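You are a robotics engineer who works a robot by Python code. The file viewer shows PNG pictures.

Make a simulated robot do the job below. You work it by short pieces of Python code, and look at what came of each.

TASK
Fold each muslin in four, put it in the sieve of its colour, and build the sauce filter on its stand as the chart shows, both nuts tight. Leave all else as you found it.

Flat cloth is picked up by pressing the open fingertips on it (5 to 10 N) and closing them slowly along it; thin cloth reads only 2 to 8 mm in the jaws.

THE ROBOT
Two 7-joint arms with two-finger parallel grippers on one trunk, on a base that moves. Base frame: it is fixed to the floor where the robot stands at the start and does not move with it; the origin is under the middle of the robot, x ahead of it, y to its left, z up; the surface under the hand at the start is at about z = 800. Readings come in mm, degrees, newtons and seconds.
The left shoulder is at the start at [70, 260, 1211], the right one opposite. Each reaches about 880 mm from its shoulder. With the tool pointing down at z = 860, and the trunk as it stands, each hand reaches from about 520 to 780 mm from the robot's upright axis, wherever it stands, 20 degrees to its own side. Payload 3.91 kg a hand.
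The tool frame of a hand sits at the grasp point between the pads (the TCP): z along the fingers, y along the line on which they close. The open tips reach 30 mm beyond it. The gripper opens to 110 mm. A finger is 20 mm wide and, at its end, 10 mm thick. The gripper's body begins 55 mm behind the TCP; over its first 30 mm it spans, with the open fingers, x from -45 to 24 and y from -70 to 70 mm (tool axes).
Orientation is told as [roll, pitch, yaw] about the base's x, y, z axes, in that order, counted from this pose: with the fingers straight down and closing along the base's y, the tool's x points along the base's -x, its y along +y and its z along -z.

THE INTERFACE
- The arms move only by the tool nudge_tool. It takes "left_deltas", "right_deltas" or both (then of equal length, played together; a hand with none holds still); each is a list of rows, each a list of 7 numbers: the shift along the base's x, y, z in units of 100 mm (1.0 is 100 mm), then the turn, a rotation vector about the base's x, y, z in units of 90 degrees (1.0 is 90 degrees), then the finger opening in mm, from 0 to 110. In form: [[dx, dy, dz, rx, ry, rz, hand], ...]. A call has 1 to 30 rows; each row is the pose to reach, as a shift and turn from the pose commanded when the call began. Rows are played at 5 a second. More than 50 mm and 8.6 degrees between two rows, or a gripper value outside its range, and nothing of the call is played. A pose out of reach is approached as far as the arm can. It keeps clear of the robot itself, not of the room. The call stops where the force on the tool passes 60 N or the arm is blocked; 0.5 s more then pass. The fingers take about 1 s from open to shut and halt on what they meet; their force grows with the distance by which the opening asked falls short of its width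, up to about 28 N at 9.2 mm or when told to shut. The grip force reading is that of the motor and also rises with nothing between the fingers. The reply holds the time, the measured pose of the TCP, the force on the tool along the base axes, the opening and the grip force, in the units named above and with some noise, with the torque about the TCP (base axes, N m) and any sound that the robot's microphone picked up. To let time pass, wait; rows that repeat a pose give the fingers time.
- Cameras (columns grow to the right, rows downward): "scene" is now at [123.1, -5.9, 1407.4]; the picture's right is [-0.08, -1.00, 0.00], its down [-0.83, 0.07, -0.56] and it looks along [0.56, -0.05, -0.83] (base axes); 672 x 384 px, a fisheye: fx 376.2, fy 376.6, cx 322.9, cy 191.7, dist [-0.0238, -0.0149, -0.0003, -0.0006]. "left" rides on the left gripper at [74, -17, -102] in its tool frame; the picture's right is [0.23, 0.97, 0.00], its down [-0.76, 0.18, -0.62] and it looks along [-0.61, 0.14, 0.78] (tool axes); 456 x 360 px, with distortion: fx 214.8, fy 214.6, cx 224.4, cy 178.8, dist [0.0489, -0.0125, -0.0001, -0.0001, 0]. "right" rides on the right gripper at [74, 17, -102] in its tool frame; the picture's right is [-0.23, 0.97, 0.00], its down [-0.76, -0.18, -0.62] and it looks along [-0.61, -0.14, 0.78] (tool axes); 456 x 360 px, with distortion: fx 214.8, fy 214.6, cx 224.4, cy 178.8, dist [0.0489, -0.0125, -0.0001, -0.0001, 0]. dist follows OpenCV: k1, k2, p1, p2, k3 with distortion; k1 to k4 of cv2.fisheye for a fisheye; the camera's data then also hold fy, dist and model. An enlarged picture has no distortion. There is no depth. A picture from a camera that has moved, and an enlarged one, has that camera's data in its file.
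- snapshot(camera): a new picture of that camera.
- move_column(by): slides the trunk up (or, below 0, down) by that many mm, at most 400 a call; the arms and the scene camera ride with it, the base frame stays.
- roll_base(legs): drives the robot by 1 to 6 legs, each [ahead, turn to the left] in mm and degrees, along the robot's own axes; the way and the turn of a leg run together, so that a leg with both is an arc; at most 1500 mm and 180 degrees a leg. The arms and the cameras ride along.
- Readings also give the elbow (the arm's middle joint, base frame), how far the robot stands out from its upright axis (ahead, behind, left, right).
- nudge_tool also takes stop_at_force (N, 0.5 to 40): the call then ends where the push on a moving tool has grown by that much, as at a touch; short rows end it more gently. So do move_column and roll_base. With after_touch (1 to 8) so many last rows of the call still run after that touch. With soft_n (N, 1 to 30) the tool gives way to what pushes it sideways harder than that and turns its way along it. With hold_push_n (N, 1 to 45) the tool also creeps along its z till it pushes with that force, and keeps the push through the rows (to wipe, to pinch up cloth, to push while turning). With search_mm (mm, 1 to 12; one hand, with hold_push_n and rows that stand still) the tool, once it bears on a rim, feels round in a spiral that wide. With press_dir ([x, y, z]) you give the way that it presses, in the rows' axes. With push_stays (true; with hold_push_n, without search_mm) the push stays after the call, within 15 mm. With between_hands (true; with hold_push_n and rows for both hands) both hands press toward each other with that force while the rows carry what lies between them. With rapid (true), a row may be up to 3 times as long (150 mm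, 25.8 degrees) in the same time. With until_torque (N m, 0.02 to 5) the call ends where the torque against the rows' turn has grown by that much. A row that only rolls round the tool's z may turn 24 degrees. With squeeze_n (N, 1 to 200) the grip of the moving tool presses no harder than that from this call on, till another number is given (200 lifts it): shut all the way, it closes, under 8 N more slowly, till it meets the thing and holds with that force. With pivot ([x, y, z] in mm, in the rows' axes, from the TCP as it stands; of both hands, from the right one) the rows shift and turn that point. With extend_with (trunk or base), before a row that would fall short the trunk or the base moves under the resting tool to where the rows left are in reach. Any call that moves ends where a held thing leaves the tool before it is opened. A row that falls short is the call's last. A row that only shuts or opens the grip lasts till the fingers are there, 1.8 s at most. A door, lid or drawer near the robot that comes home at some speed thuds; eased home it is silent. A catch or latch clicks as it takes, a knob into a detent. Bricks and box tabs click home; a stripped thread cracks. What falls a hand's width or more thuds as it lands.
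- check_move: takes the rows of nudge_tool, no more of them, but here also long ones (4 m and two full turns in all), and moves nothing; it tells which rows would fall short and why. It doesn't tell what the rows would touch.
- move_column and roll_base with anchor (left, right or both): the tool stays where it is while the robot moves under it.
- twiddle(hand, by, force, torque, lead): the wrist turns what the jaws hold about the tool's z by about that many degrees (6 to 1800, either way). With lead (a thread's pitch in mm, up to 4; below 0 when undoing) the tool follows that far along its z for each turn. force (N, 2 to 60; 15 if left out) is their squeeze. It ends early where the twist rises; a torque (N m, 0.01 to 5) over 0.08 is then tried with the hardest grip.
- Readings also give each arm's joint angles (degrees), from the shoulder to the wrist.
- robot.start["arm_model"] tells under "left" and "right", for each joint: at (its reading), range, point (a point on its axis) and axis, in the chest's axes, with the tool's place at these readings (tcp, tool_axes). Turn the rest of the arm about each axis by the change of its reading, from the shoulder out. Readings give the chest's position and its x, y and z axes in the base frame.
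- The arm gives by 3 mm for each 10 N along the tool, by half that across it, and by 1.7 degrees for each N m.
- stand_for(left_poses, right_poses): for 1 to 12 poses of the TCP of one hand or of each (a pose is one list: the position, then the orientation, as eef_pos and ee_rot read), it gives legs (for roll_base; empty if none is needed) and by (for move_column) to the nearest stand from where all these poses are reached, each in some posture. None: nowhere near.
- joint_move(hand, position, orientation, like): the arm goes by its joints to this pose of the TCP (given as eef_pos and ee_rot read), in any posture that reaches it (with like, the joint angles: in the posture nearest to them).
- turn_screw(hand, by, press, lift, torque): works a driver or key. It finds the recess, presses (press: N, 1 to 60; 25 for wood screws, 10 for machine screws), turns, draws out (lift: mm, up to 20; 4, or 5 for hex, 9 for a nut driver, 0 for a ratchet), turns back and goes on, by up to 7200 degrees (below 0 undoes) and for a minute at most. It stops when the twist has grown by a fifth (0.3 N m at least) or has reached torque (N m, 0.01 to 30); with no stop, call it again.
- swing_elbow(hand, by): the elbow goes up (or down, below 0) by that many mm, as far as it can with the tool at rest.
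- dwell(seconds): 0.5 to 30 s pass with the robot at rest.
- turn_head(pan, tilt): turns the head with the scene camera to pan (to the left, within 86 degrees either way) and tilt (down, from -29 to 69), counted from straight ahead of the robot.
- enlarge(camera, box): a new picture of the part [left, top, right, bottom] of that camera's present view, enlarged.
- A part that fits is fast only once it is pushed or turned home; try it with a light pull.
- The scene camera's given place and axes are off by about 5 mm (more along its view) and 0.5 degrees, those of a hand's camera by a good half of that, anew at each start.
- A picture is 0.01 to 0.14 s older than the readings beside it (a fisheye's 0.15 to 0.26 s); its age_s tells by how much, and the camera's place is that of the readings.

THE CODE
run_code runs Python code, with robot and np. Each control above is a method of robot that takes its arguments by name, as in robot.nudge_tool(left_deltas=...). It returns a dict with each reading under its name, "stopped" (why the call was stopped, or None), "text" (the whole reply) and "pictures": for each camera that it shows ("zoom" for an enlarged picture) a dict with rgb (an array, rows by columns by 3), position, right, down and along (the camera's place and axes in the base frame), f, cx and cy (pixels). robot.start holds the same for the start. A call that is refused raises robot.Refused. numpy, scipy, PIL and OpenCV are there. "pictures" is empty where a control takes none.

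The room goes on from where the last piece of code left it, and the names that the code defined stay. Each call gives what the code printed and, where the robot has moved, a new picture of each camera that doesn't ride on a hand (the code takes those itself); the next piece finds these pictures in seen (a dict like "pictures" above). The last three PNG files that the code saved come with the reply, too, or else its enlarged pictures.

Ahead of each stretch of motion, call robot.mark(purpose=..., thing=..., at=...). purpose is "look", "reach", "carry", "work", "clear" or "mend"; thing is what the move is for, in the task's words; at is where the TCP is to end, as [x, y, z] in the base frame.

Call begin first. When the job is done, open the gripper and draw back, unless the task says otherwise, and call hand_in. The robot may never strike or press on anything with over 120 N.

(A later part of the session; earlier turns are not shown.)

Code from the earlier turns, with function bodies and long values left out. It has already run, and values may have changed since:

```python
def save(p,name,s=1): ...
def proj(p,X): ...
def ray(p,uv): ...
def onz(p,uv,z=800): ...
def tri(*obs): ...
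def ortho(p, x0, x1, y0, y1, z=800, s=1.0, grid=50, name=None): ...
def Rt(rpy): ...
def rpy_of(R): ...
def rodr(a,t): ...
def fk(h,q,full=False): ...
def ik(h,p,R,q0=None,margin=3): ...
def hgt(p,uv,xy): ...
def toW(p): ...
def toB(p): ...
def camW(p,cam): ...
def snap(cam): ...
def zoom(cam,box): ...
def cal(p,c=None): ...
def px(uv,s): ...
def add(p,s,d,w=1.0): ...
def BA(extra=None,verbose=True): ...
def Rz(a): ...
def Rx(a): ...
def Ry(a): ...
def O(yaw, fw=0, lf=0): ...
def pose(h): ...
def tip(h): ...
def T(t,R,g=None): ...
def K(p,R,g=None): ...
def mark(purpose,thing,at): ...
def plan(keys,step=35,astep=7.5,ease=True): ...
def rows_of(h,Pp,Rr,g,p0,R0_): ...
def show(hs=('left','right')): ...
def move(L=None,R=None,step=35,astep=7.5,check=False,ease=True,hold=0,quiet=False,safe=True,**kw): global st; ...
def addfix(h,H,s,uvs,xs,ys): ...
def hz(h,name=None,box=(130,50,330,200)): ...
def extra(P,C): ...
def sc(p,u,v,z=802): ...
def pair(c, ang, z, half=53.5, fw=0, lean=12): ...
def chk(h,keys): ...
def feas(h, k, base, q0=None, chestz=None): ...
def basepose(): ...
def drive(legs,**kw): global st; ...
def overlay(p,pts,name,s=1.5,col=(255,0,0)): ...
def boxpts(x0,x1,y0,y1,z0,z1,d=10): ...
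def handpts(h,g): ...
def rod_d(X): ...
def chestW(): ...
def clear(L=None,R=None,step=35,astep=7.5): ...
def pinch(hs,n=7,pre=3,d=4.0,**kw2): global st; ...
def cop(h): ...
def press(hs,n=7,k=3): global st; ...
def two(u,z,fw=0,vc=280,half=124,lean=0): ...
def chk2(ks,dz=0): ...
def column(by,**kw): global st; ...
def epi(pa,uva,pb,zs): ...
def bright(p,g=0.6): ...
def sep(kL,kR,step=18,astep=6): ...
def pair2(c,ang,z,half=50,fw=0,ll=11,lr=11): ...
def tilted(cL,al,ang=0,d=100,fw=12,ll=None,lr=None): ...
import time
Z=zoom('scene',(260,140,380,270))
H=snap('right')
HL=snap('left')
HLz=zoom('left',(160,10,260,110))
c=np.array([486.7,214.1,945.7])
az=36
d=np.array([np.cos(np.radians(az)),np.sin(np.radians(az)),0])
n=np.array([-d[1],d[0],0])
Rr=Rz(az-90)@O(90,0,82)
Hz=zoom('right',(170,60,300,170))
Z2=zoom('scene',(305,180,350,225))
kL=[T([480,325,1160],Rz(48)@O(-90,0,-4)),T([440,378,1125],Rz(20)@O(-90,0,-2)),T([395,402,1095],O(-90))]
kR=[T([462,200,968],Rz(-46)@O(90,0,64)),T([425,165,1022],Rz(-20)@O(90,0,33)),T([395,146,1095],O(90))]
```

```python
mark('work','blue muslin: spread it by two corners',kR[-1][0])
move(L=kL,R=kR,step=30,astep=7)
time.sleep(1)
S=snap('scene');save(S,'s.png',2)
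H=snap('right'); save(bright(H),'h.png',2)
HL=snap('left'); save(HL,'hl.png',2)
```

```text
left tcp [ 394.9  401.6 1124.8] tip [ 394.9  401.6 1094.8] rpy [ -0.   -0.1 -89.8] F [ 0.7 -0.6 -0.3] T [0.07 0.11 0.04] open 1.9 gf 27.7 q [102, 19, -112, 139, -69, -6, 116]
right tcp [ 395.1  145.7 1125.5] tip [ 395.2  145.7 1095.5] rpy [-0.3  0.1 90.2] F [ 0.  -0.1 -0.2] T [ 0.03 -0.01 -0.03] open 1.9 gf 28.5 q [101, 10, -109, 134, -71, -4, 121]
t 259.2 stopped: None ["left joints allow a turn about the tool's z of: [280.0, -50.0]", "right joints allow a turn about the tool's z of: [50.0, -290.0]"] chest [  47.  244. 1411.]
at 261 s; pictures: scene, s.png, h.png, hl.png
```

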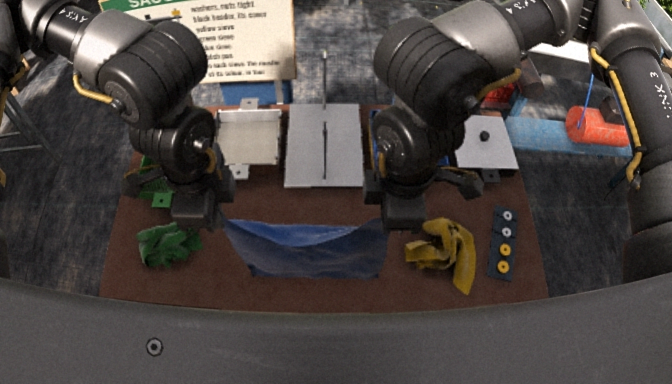

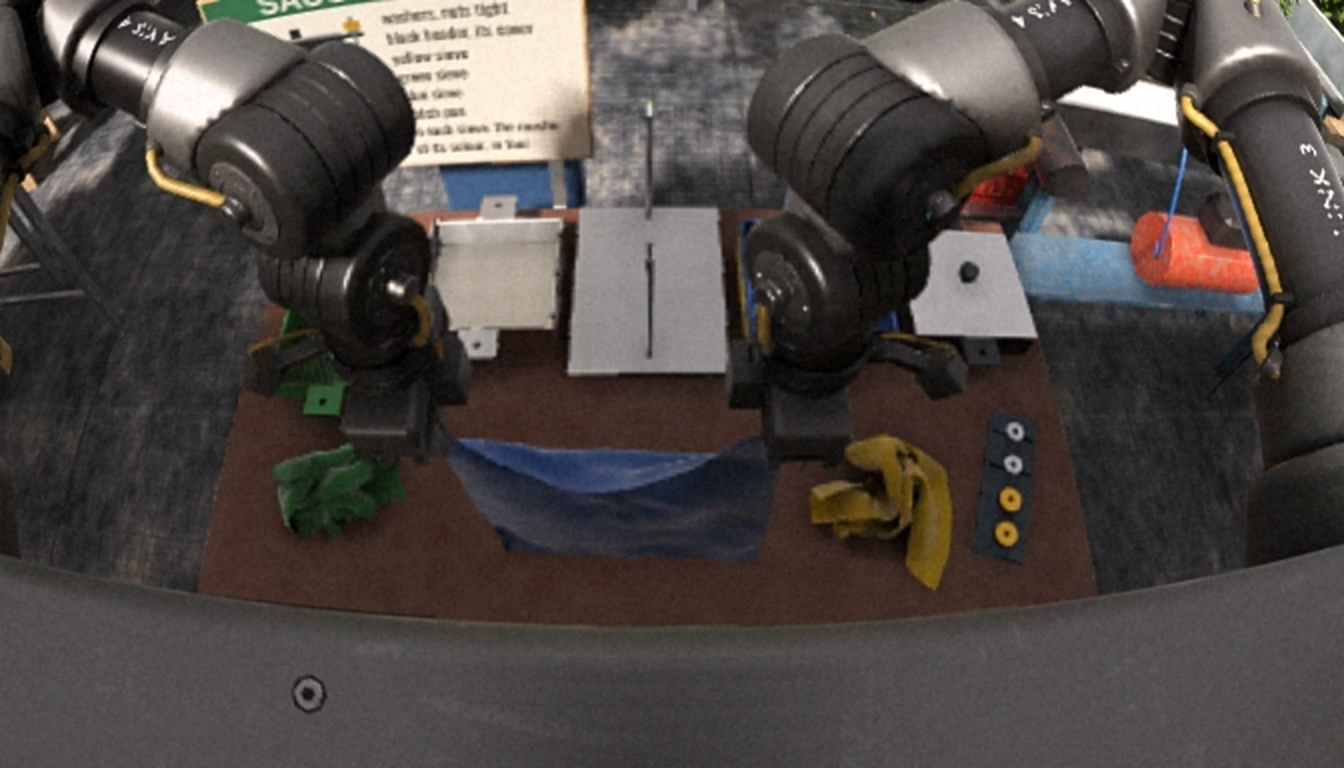

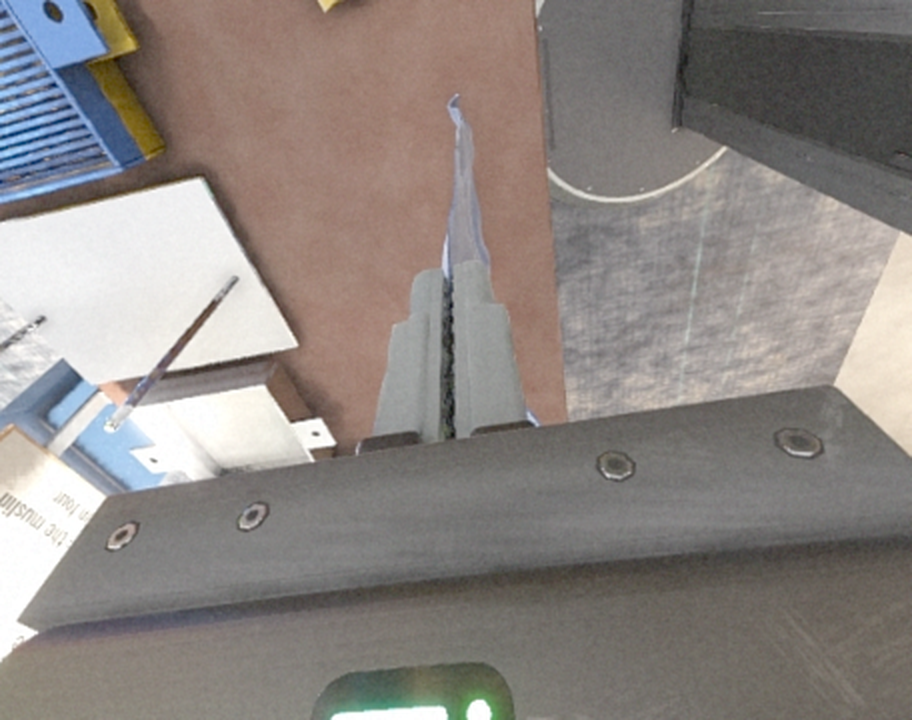

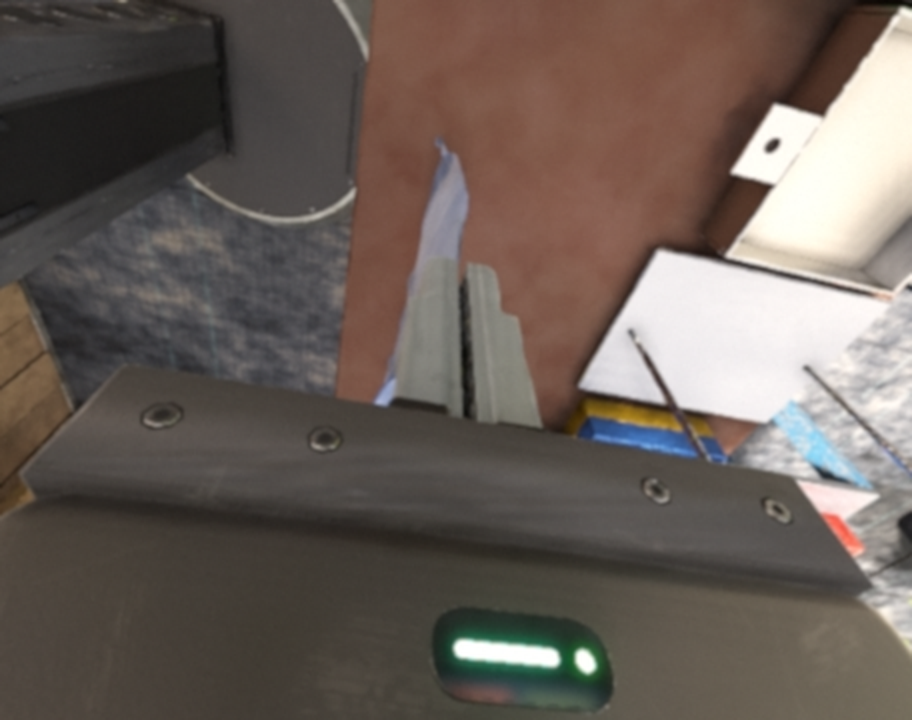

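```python
for uv in [(538,30),(548,160),(566,420)]: print('R',onz(cal(H),px(uv,2),801).round(1))
for uv in [(373,5),(355,185),(336,398)]: print('L',onz(cal(HL),px(uv,2),801).round(1))
print('bottom corners',tri((cal(S),px((757,560),2)),(cal(H),px((457,95),2))),tri((cal(S),px((507,551),2)),(cal(HL),px((438,138),2))))
for bu in (47,-10,-45):
  for cz in (1412,1340):
    b=(bu,244,0)
    print('base',bu,cz)
    for u,z,fw in ((300,1080,0),(460,935,0),(330,812,40)):
        k=two(u,z,fw,270,137);print('  Z',u,feas('left',k[0],b,chestz=cz),feas('right',k[1],b,chestz=cz))
    for az in (-30,-45):
        print('  Rflat',az,feas('right',T([318,150,797],Rz(az)@O(0,0,85)),b,chestz=cz))
    for yaw in (-180,-150):
        print('  Lp',yaw,feas('left',T([432,150,802],O(yaw,-8,0)),b,chestz=cz))
```

```text
R [319.4 102.9 801. ]
R [318.8 197.5 801. ]
R [321.9 549.3 801. ]
L [317.7 458.1 801. ]
L [316.3 322.9 801. ]
L [318.7  27.9 801. ]
bottom corners (array([387.1, 124.4, 834. ]), [1.7, 1.7]) (array([386.8, 390.4, 848.9]), [3.1, 3.1])
base 47 1412
  Z 300 (np.float64(57.5), [115, -4, -143, 140, -33, -12, 122]) (np.float64(34.5), [122, -19, -143, 140, -23, -13, 132])
  Z 460 (np.float64(0.0), [84, 20, -123, 110, -59, -17, 87]) (np.float64(0.0), [83, 12, -121, 106, -60, -15, 92])
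  Z 330 (np.float64(0.0), [44, 15, -130, 107, -59, -98, 98]) (np.float64(0.0), [38, 12, -120, 104, -61, -99, 91])
  Rflat -30 (np.float64(0.0), [-6, 30, -63, 69, 8, 44, 104])
  Rflat -45 (np.float64(0.0), [-13, 25, -60, 69, 24, 40, 108])
  Lp -180 (np.float64(0.0), [44, -19, -73, 34, -71, -43, -50])
  Lp -150 (np.float64(0.0), [44, -19, -72, 34, -71, -43, -20])
base 47 1340
  Z 300 (np.float64(76.3), [133, -5, -143, 140, -23, 6, 121]) (np.float64(51.8), [141, -19, -143, 140, -10, 4, 130])
  Z 460 (np.float64(0.0), [92, 21, -119, 118, -64, -11, 94]) (np.float64(0.0), [91, 13, -117, 114, -65, -10, 99])
  Z 330 (np.float64(0.0), [42, 26, -119, 124, -45, -105, 70]) (np.float64(0.0), [35, 21, -109, 121, -44, -107, 61])
  Rflat -30 (np.float64(0.0), [0, 40, -79, 89, 24, 30, 112])
  Rflat -45 (np.float64(0.0), [-10, 35, -74, 90, 36, 26, 110])
  Lp -180 (np.float64(0.0), [67, -18, -113, 61, -67, -4, -8])
  Lp -150 (np.float64(0.0), [69, -19, -117, 63, -64, -1, 24])
base -10 1412
  Z 300 (np.float64(17.2), [117, 3, -143, 140, -35, -12, 116]) (np.float64(0.0), [110, 1, -127, 140, -51, -12, 128])
  Z 460 (np.float64(0.0), [84, 18, -122, 98, -57, -10, 78]) (np.float64(0.0), [83, 12, -119, 94, -60, -9, 82])
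  Z 330 (np.float64(0.0), [53, 8, -138, 104, -65, -87, 112]) (np.float64(0.0), [46, 7, -125, 99, -74, -88, 108])
  Rflat -30 (np.float64(0.0), [0, 28, -61, 65, 4, 44, 106])
  Rflat -45 (np.float64(0.0), [-7, 24, -60, 67, 21, 38, 111])
  Lp -180 (np.float64(11.1), [35, -19, -37, 35, -48, -73, -94])
  Lp -150 (np.float64(11.1), [35, -19, -37, 35, -48, -73, -64])
base -10 1340
  Z 300 (np.float64(33.4), [133, 3, -143, 140, -28, 3, 115]) (np.float64(13.1), [138, -9, -143, 140, -18, 1, 124])
  Z 460 (np.float64(0.0), [94, 20, -121, 106, -61, -5, 85]) (np.float64(0.0), [93, 12, -119, 103, -62, -3, 89])
  Z 330 (np.float64(0.0), [46, 27, -113, 121, -51, -96, 72]) (np.float64(0.0), [37, 23, -101, 117, -52, -99, 62])
  Rflat -30 (np.float64(0.0), [4, 39, -75, 86, 19, 30, 115])
  Rflat -45 (np.float64(0.0), [-4, 34, -72, 88, 32, 23, 113])
  Lp -180 (np.float64(5.8), [56, -19, -79, 36, -80, -30, -40])
  Lp -150 (np.float64(5.8), [56, -19, -79, 36, -80, -30, -10])
base -45 1412
  Z 300 (np.float64(0.0), [100, 20, -114, 139, -69, -9, 115]) (np.float64(0.0), [98, 11, -110, 134, -71, -7, 120])
  Z 460 (np.float64(0.0), [85, 16, -123, 90, -55, -4, 74]) (np.float64(0.0), [83, 10, -119, 86, -59, -5, 76])
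  Z 330 (np.float64(4.2), [59, 8, -143, 103, -42, -81, 95]) (np.float64(0.0), [57, -4, -142, 96, -70, -75, 124])
  Rflat -30 (np.float64(0.0), [4, 27, -61, 61, 2, 45, 107])
  Rflat -45 (np.float64(0.0), [-4, 23, -58, 65, 19, 38, 112])
  Lp -180 (np.float64(23.5), [38, -19, -34, 31, -42, -71, -102])
  Lp -150 (np.float64(23.5), [38, -19, -34, 31, -42, -71, -72])
base -45 1340
  Z 300 (np.float64(6.1), [133, 6, -143, 140, -30, 1, 113]) (np.float64(0.0), [109, 13, -104, 138, -70, 5, 123])
  Z 460 (np.float64(0.0), [94, 18, -122, 99, -59, 0, 79]) (np.float64(0.0), [93, 11, -120, 95, -61, 1, 83])
  Z 330 (np.float64(0.0), [49, 26, -110, 117, -61, -90, 79]) (np.float64(26.9), [67, -7, -143, 109, -80, -69, 139])
  Rflat -30 (np.float64(0.0), [6, 37, -72, 83, 15, 31, 117])
  Rflat -45 (np.float64(0.0), [-1, 33, -70, 86, 29, 22, 115])
  Lp -180 (np.float64(17.9), [50, -19, -47, 30, -75, -59, -64])
  Lp -150 (np.float64(17.9), [50, -19, -47, 30, -75, -59, -34])
at 261 s; pictures: none, as the robot has not moved
```

```python
VC=292
ks=[two(345,1085,-12,283,133),two(304,1052,-22,VC,136),two(304,1024,-20,VC,136),two(340,1002,-12,VC,136),two(395,966,-5,VC,136),two(440,931,0,VC,136)]
print(move(L=[k[0] for k in ks],R=[k[1] for k in ks],check=True,step=22))
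kb=[two(420,915,4,VC,136),two(385,895,14,VC,136),two(347,855,28,VC,136),two(324,812,45,VC,136),two(295,800,50,VC,136)]
print(chk2(ks+kb))
for cz in (1412,1340,1312):
    b=(47,244,0)
    print(cz,feas('right',T([318,170,797],Rz(-30)@O(0,0,85)),b,chestz=cz),feas('left',T([432,172,802],O(-180,0,0)),b,chestz=cz))
Zr=zoom('scene',(350,240,400,290));save(Zr,'z.png')
Hz=zoom('right',(190,30,270,150)); save(bright(Hz),'h.png',2)
HLz=zoom('left',(180,50,260,150)); save(HLz,'hl.png',2)
```

```text
14 rows: every row is in reach
True
left hand would fall short: row 9, 10, 11 (row 9: joint 3, 5 at its end (1 is at the shoulder); short by 8.0 mm and 2.0 degrees; another posture of the arm reaches the last pose; with extend_with the robot looks for a place from which the rows are in reach)
right hand would fall short: row 9, 10, 11 (row 9: joint 3, 5 at its end (1 is at the shoulder); short by 3.0 mm and 1.0 degrees; another posture of the arm reaches the last pose; with extend_with the robot looks for a place from which the rows are in reach)
1412 (np.float64(0.0), [-5, 28, -64, 69, 8, 43, 103]) (np.float64(0.0), [61, -17, -122, 60, -57, -13, -9])
1340 (np.float64(0.0), [0, 38, -79, 89, 24, 29, 111]) (np.float64(0.0), [68, -14, -115, 74, -66, -15, 0])
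1312 (np.float64(0.0), [3, 42, -86, 96, 28, 24, 112]) (np.float64(0.0), [78, -17, -123, 81, -59, -7, 10])
at 261 s; pictures: scene, z.png, h.png, hl.png
```

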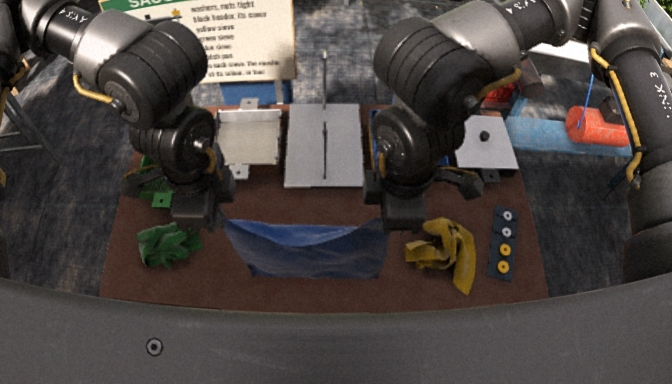

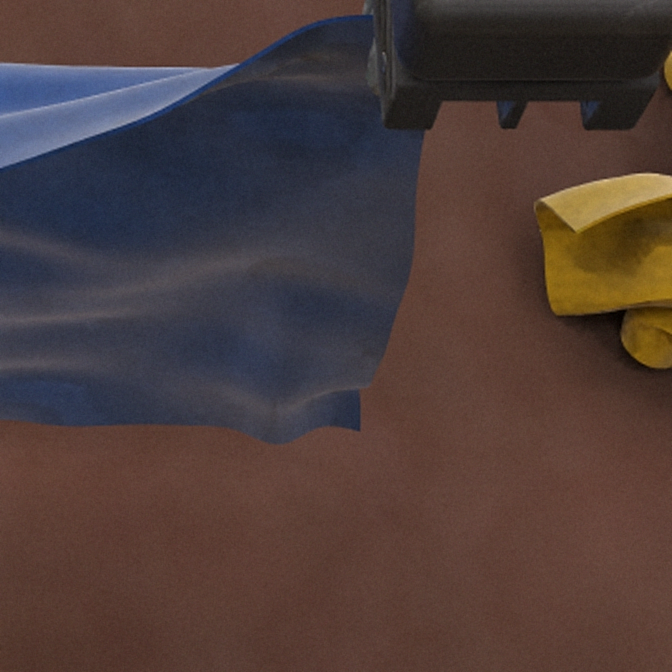

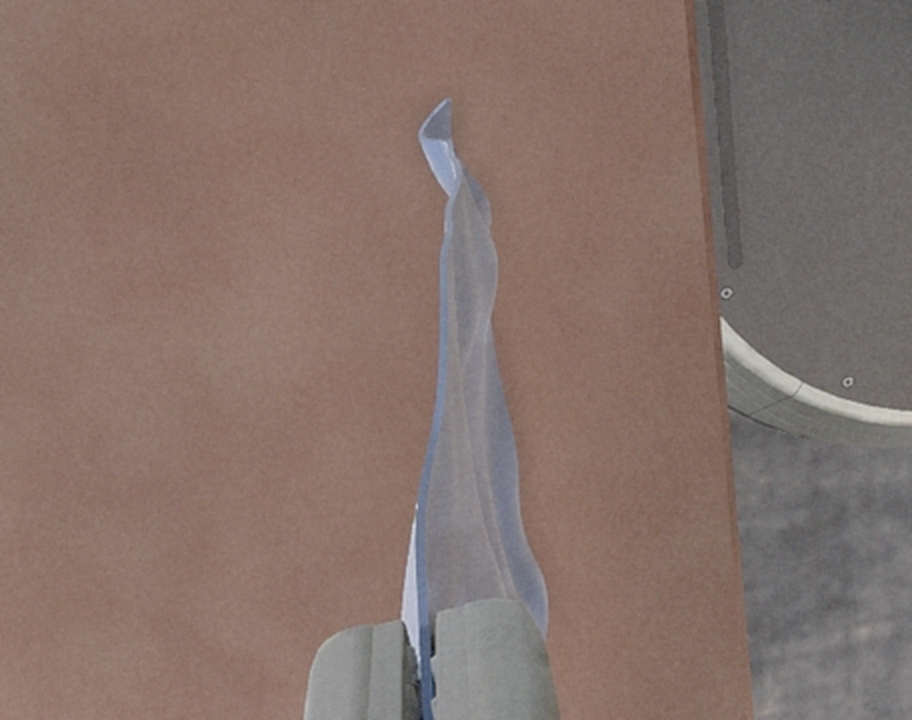

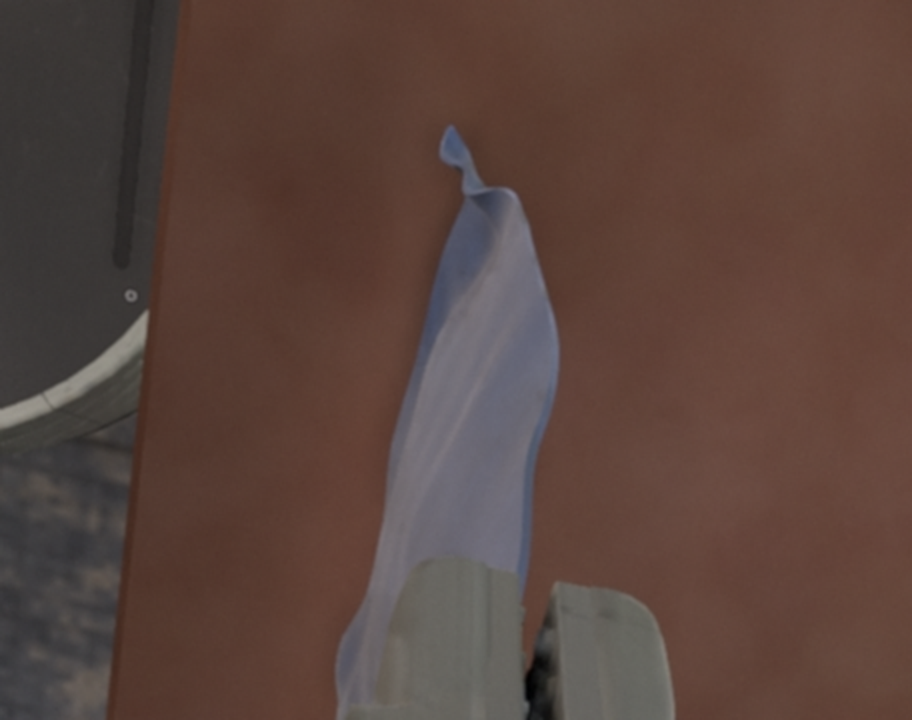

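```python
for fws in ((0,0,4,10,12),(2,6,12,18,20),(4,8,16,24,26),(4,10,20,30,30)):
    kb=[two(420,915,fws[0],VC,136),two(385,895,fws[1],VC,136),two(347,855,fws[2],VC,136),two(324,810,fws[3],VC,136),two(296,806,fws[4],VC,136)]
    print(fws,chk2(ks+kb))
```

```text
(0, 0, 4, 10, 12) every row is in reach
(2, 6, 12, 18, 20) every row is in reach
(4, 8, 16, 24, 26) right hand would fall short: row 11 (row 11: joint 3, 5 at its end (1 is at the shoulder); short by 4.0 mm and 0.0 degrees; another posture of the arm reaches the last pose; with extend_with the robot looks for a place from which the rows are in reach)
(4, 10, 20, 30, 30) right hand would fall short: row 10, 11 (row 10: joint 3, 5 at its end (1 is at the shoulder); short by 9.0 mm and 2.0 degrees; another posture of the arm reaches the last pose; with extend_with the robot looks for a place from which the rows are in reach)
at 261 s; pictures: scene
```

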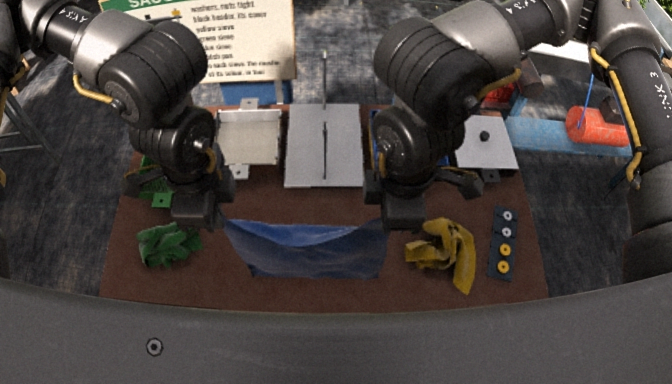

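```python
def off(k,d): return (k[0]+np.array(d,float),k[1],k[2])
ks=[two(345,1085,-12,283,132),two(304,1052,-22,VC,134),two(304,1024,-20,VC,134),two(340,1002,-12,VC,134),two(395,966,-5,VC,134),two(436,933,0,VC,134)]
mark('work','blue muslin: first fold',[436,VC,960])
move(L=[off(k[0],[0,0,-7]) for k in ks],R=[k[1] for k in ks],step=[22,16,14,16,18,18])
time.sleep(.5)
S=snap('scene');Z=zoom('scene',(220,200,410,340));save(Z,'z.png',1.4)
H=snap('right'); save(bright(H),'h.png',2)
HL=snap('left'); save(bright(HL),'hl.png',2)
```

```text
left tcp [435.8 426.3 956.6] tip [435.8 426.3 926.6] rpy [  0.   0. -90.] F [ 0.5 -0.5 -0.1] T [0.04 0.1  0.01] open 1.9 gf 27.9 q [81, 23, -122, 114, -60, -21, 87]
right tcp [435.5 158.5 962.8] tip [435.4 158.6 932.8] rpy [ 0.2 -0.2 89.9] F [0.1 0.3 0.2] T [-0.02  0.06  0.  ] open 1.9 gf 28.4 q [81, 8, -120, 108, -62, -17, 98]
t 265.0 stopped: None ["left joints allow a turn about the tool's z of: [260.0, -90.0]", "right joints allow a turn about the tool's z of: [80.0, -280.0]"] chest [  47.  244. 1412.]
at 265 s; pictures: scene, z.png, h.png, hl.png
```

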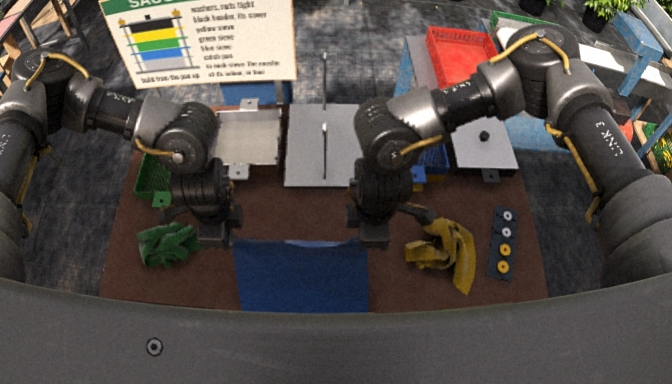

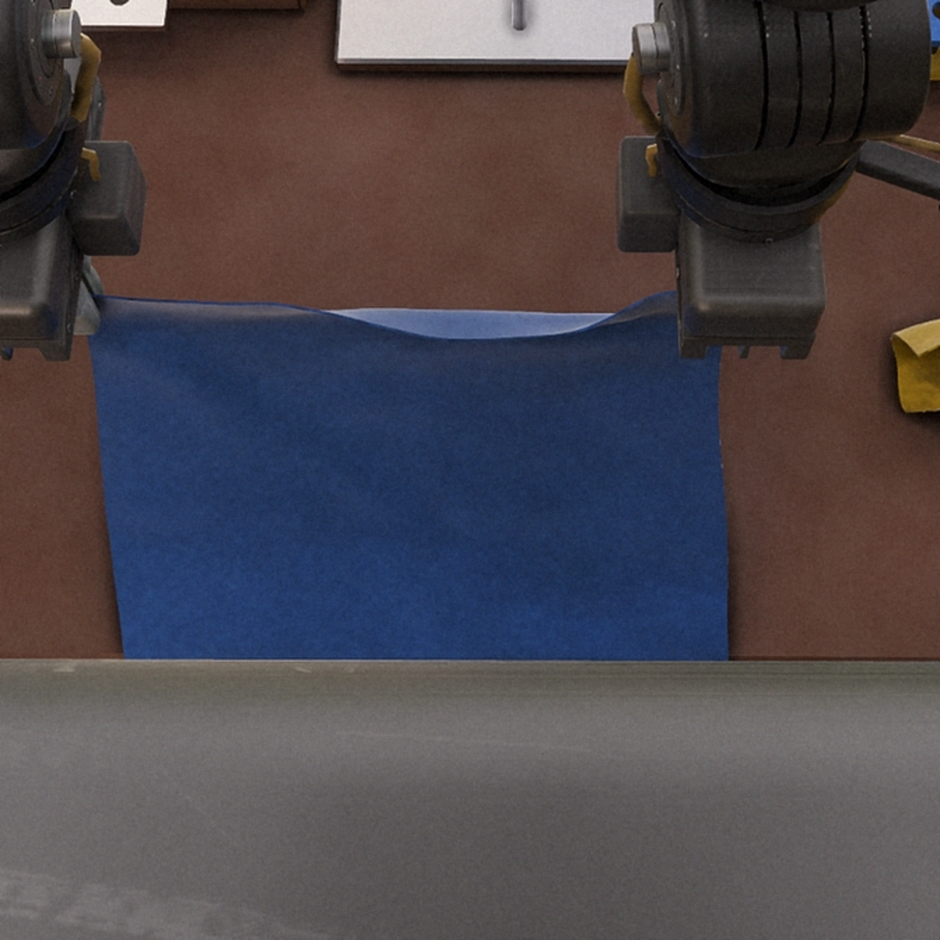

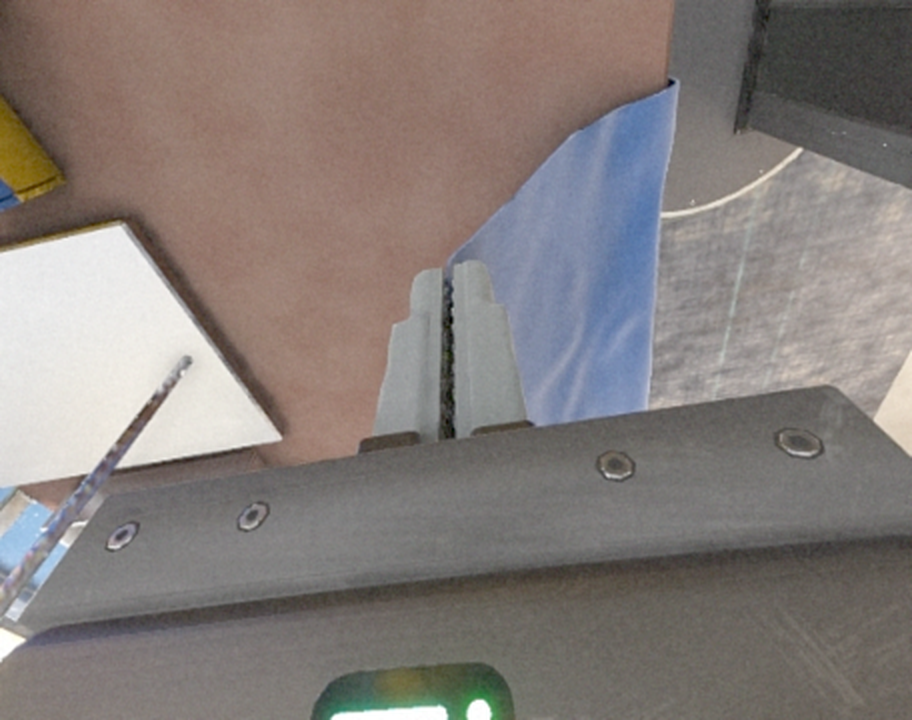

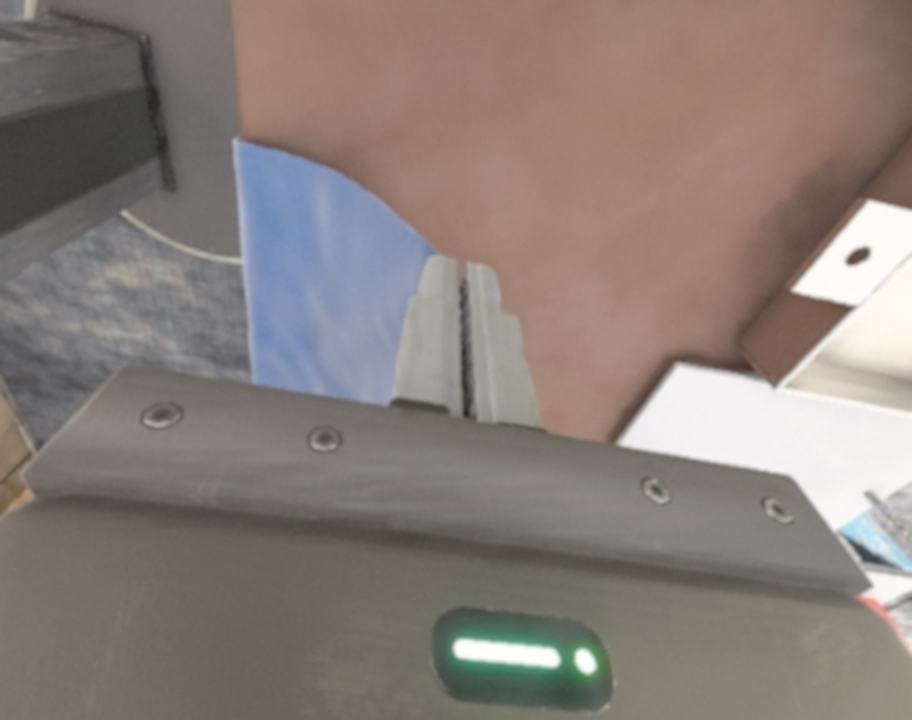

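```python
def go2(keys,dl=(0,0,-7),**kw): return move(L=[off(k[0],dl) for k in keys],R=[k[1] for k in keys],**kw)
go2([two(462,922,0,VC,134),two(486,906,0,VC,134)],step=14)
time.sleep(.5)
Z=zoom('scene',(220,200,410,340));save(Z,'z.png',1.4)
H=snap('right'); save(bright(H),'h.png',2)
HL=snap('left'); save(bright(HL),'hl.png',2)
```

```text
left tcp [485.7 426.3 928.3] tip [485.7 426.3 898.3] rpy [  0.   0. -90.] F [ 0.3 -0.2 -0.4] T [-0.01  0.09  0.01] open 1.9 gf 28.2 q [78, 22, -121, 100, -56, -16, 76]
right tcp [486.  157.9 935.7] tip [485.9 158.  905.7] rpy [ 0.2 -0.2 90. ] F [-0.1  0.4 -0.1] T [-0.    0.01  0.  ] open 1.9 gf 27.9 q [80, 8, -122, 94, -57, -12, 86]
t 267.1 stopped: None ["left joints allow a turn about the tool's z of: [250.0, -100.0]", "right joints allow a turn about the tool's z of: [90.0, -270.0]"] chest [  47.  245. 1413.]
at 268 s; pictures: scene, z.png, h.png, hl.png
```

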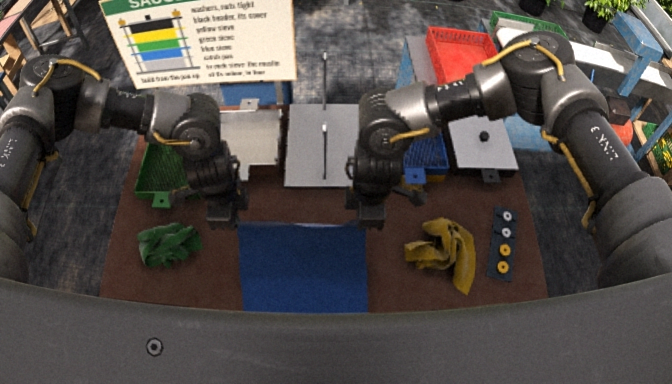

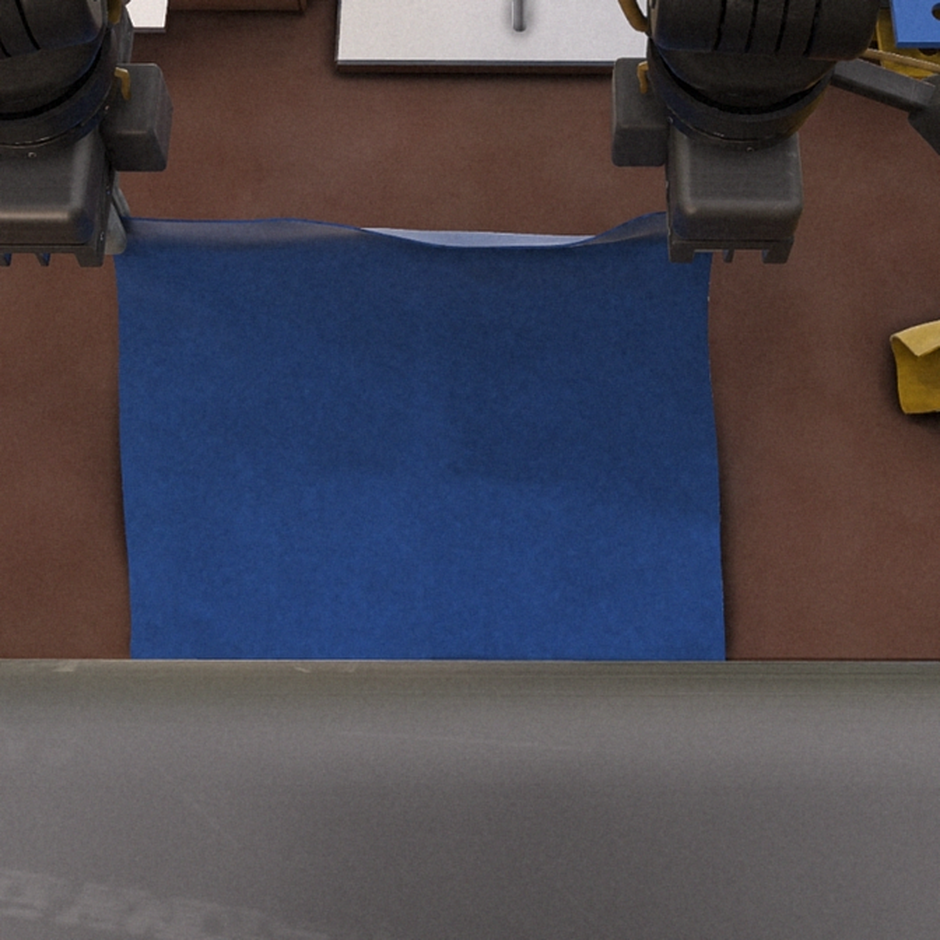

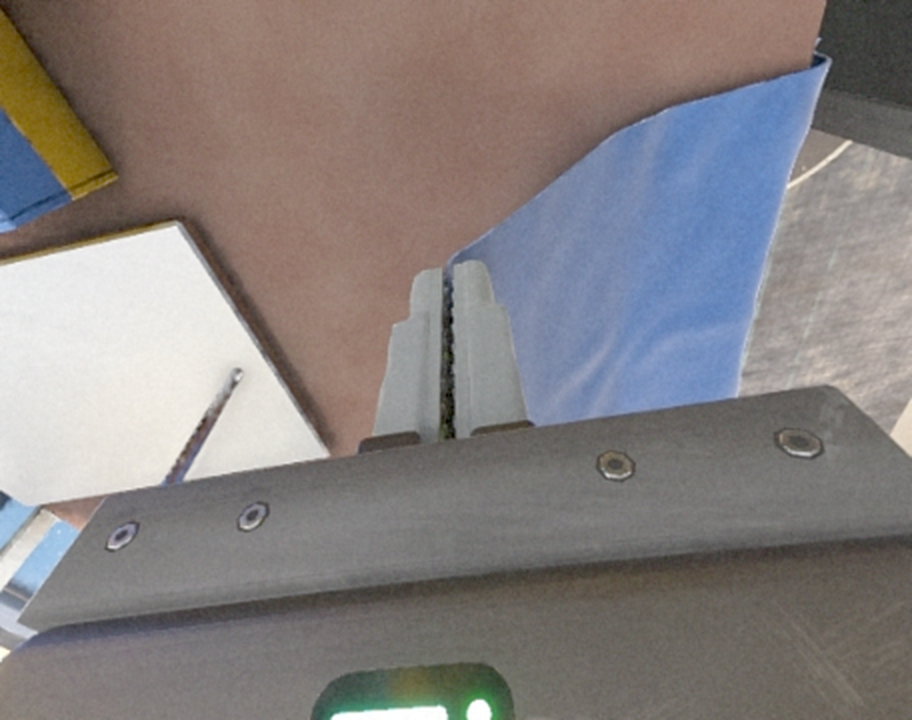

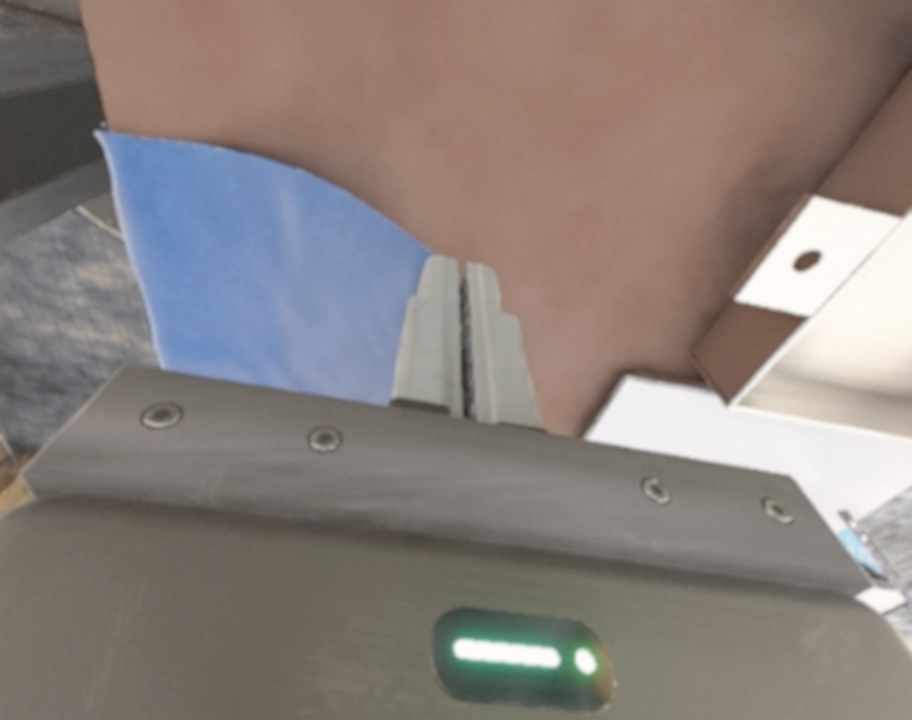

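```python
def ptri(pA,ptsA,pB,ptsB,n=60):
    # triangulate polyline A against polyline B
    ptsB=np.array(ptsB,float);t=np.linspace(0,len(ptsB)-1,n*len(ptsB))
    Bs=np.c_[np.interp(t,np.arange(len(ptsB)),ptsB[:,0]),np.interp(t,np.arange(len(ptsB)),ptsB[:,1])]
    rb=[ray(pB,b) for b in Bs];ob=rb[0][0];DB=np.array([r[1] for r in rb]);out=[]
    for a in ptsA:
        o,d=ray(pA,a);nn=np.cross(d,ob-o);nn/=np.linalg.norm(nn);i=np.argmin(abs(DB@nn))
        X,e=tri((pA,a),(pB,Bs[i]));out.append(np.r_[X,e[0]])
    return np.array(out)
A=ptri(cal(H),[px(q,2) for q in [(452,258),(480,237),(540,194),(612,135),(665,109),(740,88),(808,68)]],cal(Z),[px(q,1.4) for q in [(712,200),(711,262),(708,300),(711,380),(718,450),(722,560),(724,660),(725,700)]])
print(A.round(1),np.linalg.norm(np.diff(A[:,:3],axis=0),axis=1).sum())
B=ptri(cal(HL),[px(q,2) for q in [(432,252),(390,220),(345,189),(300,169),(250,154),(180,141),(108,131)]],cal(Z),[px(q,1.4) for q in [(113,200),(115,256),(119,300),(120,400),(124,500),(130,600),(131,660),(131,700)]])
print(B.round(1),np.linalg.norm(np.diff(B[:,:3],axis=0),axis=1).sum())
Hz=zoom('right',(370,0,450,70)); save(bright(Hz),'h.png',1.5)
HLz=zoom('left',(20,30,100,100)); save(bright(HLz),'hl.png',1.5)
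```

```text
[[4.854e+02 1.509e+02 8.956e+02 0.000e+00]
 [4.748e+02 1.508e+02 8.837e+02 0.000e+00]
 [4.488e+02 1.498e+02 8.581e+02 0.000e+00]
 [4.116e+02 1.446e+02 8.238e+02 0.000e+00]
 [3.848e+02 1.434e+02 8.099e+02 1.000e-01]
 [3.520e+02 1.440e+02 8.058e+02 0.000e+00]
 [3.223e+02 1.445e+02 8.009e+02 0.000e+00]] 196.68487245568485
[[4.769e+02 4.251e+02 8.746e+02 0.000e+00]
 [4.578e+02 4.257e+02 8.544e+02 1.000e-01]
 [4.350e+02 4.266e+02 8.343e+02 1.000e-01]
 [4.114e+02 4.256e+02 8.199e+02 0.000e+00]
 [3.856e+02 4.233e+02 8.101e+02 0.000e+00]
 [3.508e+02 4.185e+02 8.027e+02 1.000e-01]
 [3.176e+02 4.141e+02 8.011e+02 0.000e+00]] 183.0024304241481
at 268 s; pictures: h.png, hl.png
```

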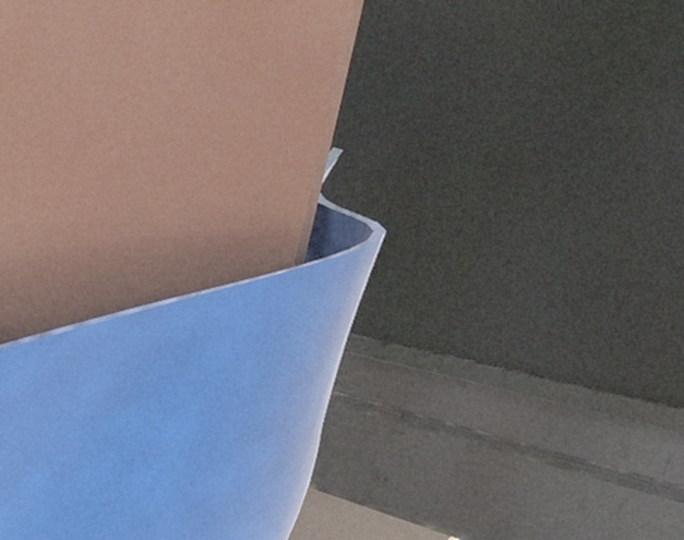

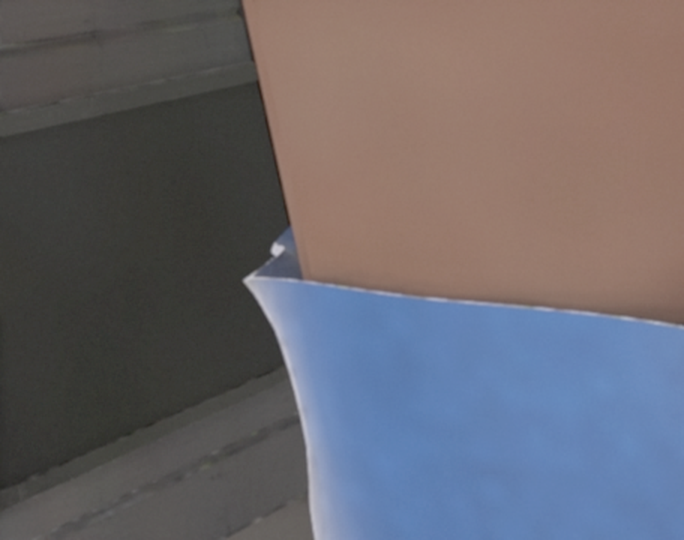

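```python
go2([two(510,902,0,VC,134)],dl=(-6,0,-7),step=9,ease=False)
time.sleep(.5)
H=snap('right'); save(bright(H),'h.png',2)
HL=snap('left'); save(bright(HL),'hl.png',2)
Z=zoom('scene',(220,200,410,340));save(Z,'z.png',1.4)
```

```text
left tcp [504.2 425.5 925.7] tip [504.2 425.5 895.7] rpy [  0.    0.  -90.1] F [ 0.5 -0.2 -0.5] T [-0.01  0.09  0.  ] open 1.9 gf 28.4 q [78, 21, -121, 96, -56, -14, 73]
right tcp [509.8 158.2 932.6] tip [509.9 158.  902.6] rpy [-0.2  0.3 89.9] F [-0.   0.3  0.4] T [-0.02  0.03  0.01] open 1.9 gf 28.1 q [80, 7, -122, 89, -57, -10, 83]
t 269.0 stopped: None ["left joints allow a turn about the tool's z of: [250.0, -110.0]", "right joints allow a turn about the tool's z of: [100.0, -260.0]"] chest [  47.  244. 1413.]
at 270 s; pictures: scene, h.png, hl.png, z.png
```

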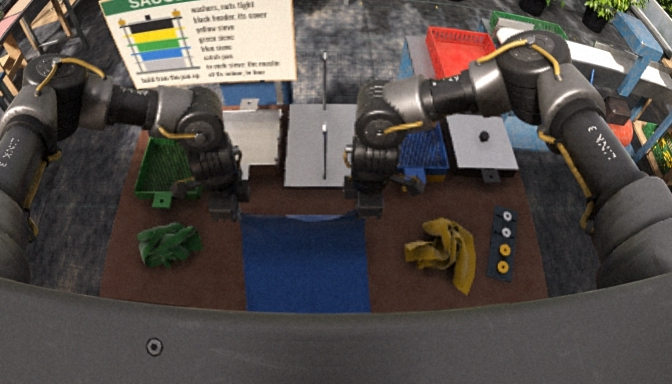

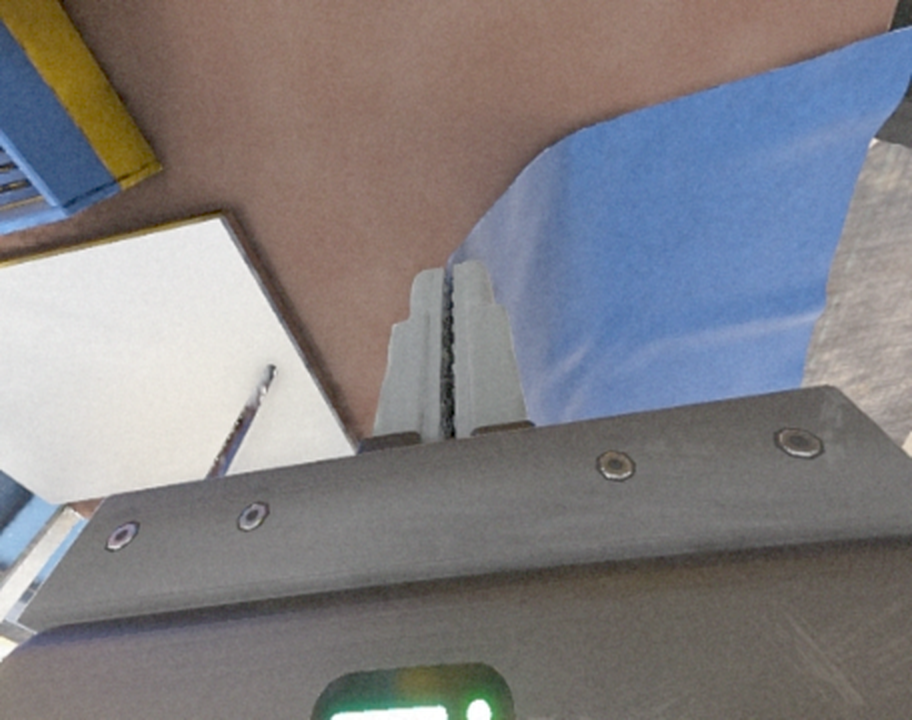

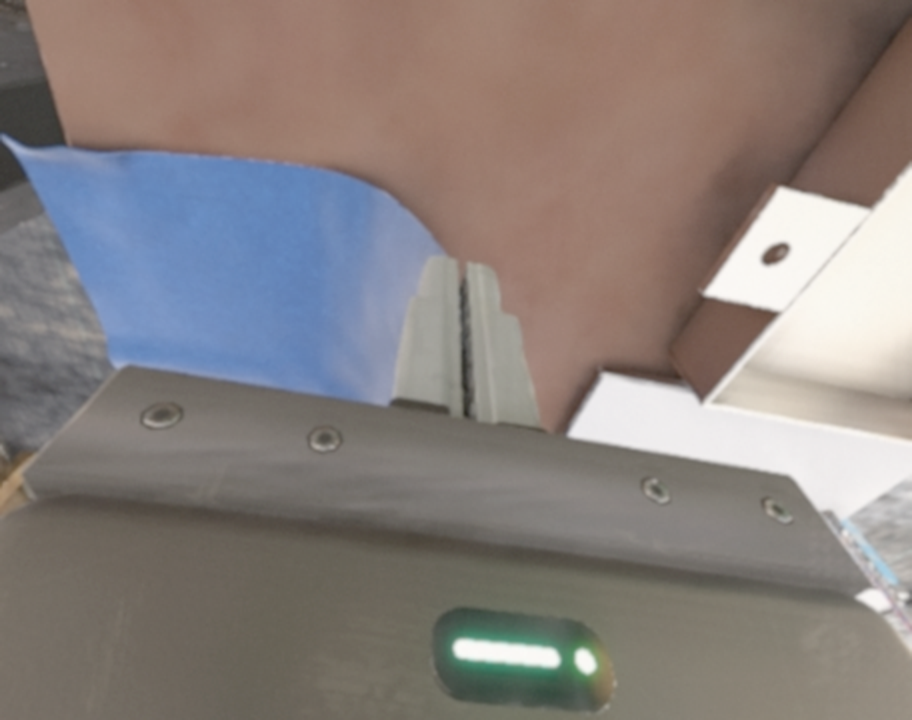

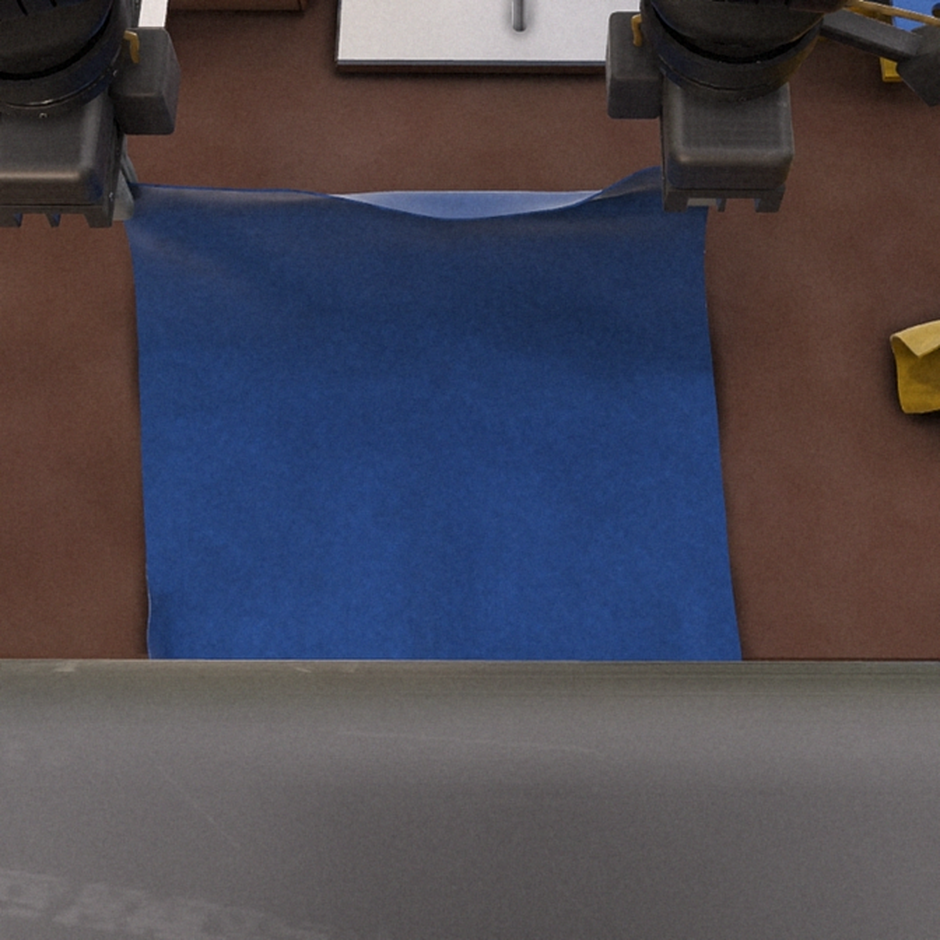

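```python
for uv in [(3,135),(20,165),(70,265),(114,362),(70,146),(200,155),(300,166)]: print('L',onz(cal(HL),px(uv,2),801).round(1))
for uv in [(911,26),(890,33),(911,80),(900,105),(875,138),(850,205),(826,300),(803,385),(700,90)]: print('R',onz(cal(H),px(uv,2),801).round(1))
print(onz(cal(Z),px((149,655),1.4),802),onz(cal(Z),px((740,655),1.4),802))
```

```text
L [290.2 400.6 801. ]
L [292.7 387.4 801. ]
L [299.3 333.5 801. ]
L [305.5 260.6 801. ]
L [318.9 403.  801. ]
L [378.4 414.  801. ]
L [425.8 420.8 801. ]
R [313.9 137.1 801. ]
R [321.3 137.7 801. ]
R [306.3 158.2 801. ]
R [307.  167.8 801. ]
R [312.7 180.2 801. ]
R [313.3 212.1 801. ]
R [308.1 271.3 801. ]
R [303.3 342.5 801. ]
R [393.7 140.1 801. ]
[321.12585054 406.15471837 802.        ] [322.15269509 137.35509395 802.        ]
at 270 s; pictures: none, as the robot has not moved
```

```python
ks=[two(445,910,2,287,134),two(388,890,6,281,134),two(348,852,12,278,134),two(326,813,18,277,134)]
mark('work','blue muslin: first fold',[316,277,842])
move(L=[off(k[0],d) for k,d in zip(ks,[(-4,0,-6),(-2,0,-4),(0,0,-2),(0,0,0)])],R=[k[1] for k in ks],step=[22,20,16,12])
time.sleep(.5)
H=snap('right'); save(bright(H),'h.png',2)
HL=snap('left'); save(bright(HL),'hl.png',2)
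Z=zoom('scene',(220,200,410,340));save(Z,'z.png',1.4)
```

```text
left tcp [316.6 411.2 841.4] tip [325.9 411.1 812.9] rpy [ 18.1  -0.1 -90. ] F [ 0.6 -0.3 -0.2] T [0.01 0.12 0.01] open 1.9 gf 28.4 q [54, 18, -128, 113, -56, -68, 92]
right tcp [316.9 142.7 841.4] tip [326.2 142.8 812.9] rpy [-18.1  -0.2  90.3] F [-0.   0.6  0.4] T [-0.04  0.04 -0.01] open 1.9 gf 27.8 q [56, 2, -131, 108, -69, -62, 113]
t 273.1 stopped: None ["left joints allow a turn about the tool's z of: [280.0, -290.0]", "right joints allow a turn about the tool's z of: [290.0, -290.0]"] chest [  47.  245. 1412.]
at 273 s; pictures: scene, h.png, hl.png, z.png
```

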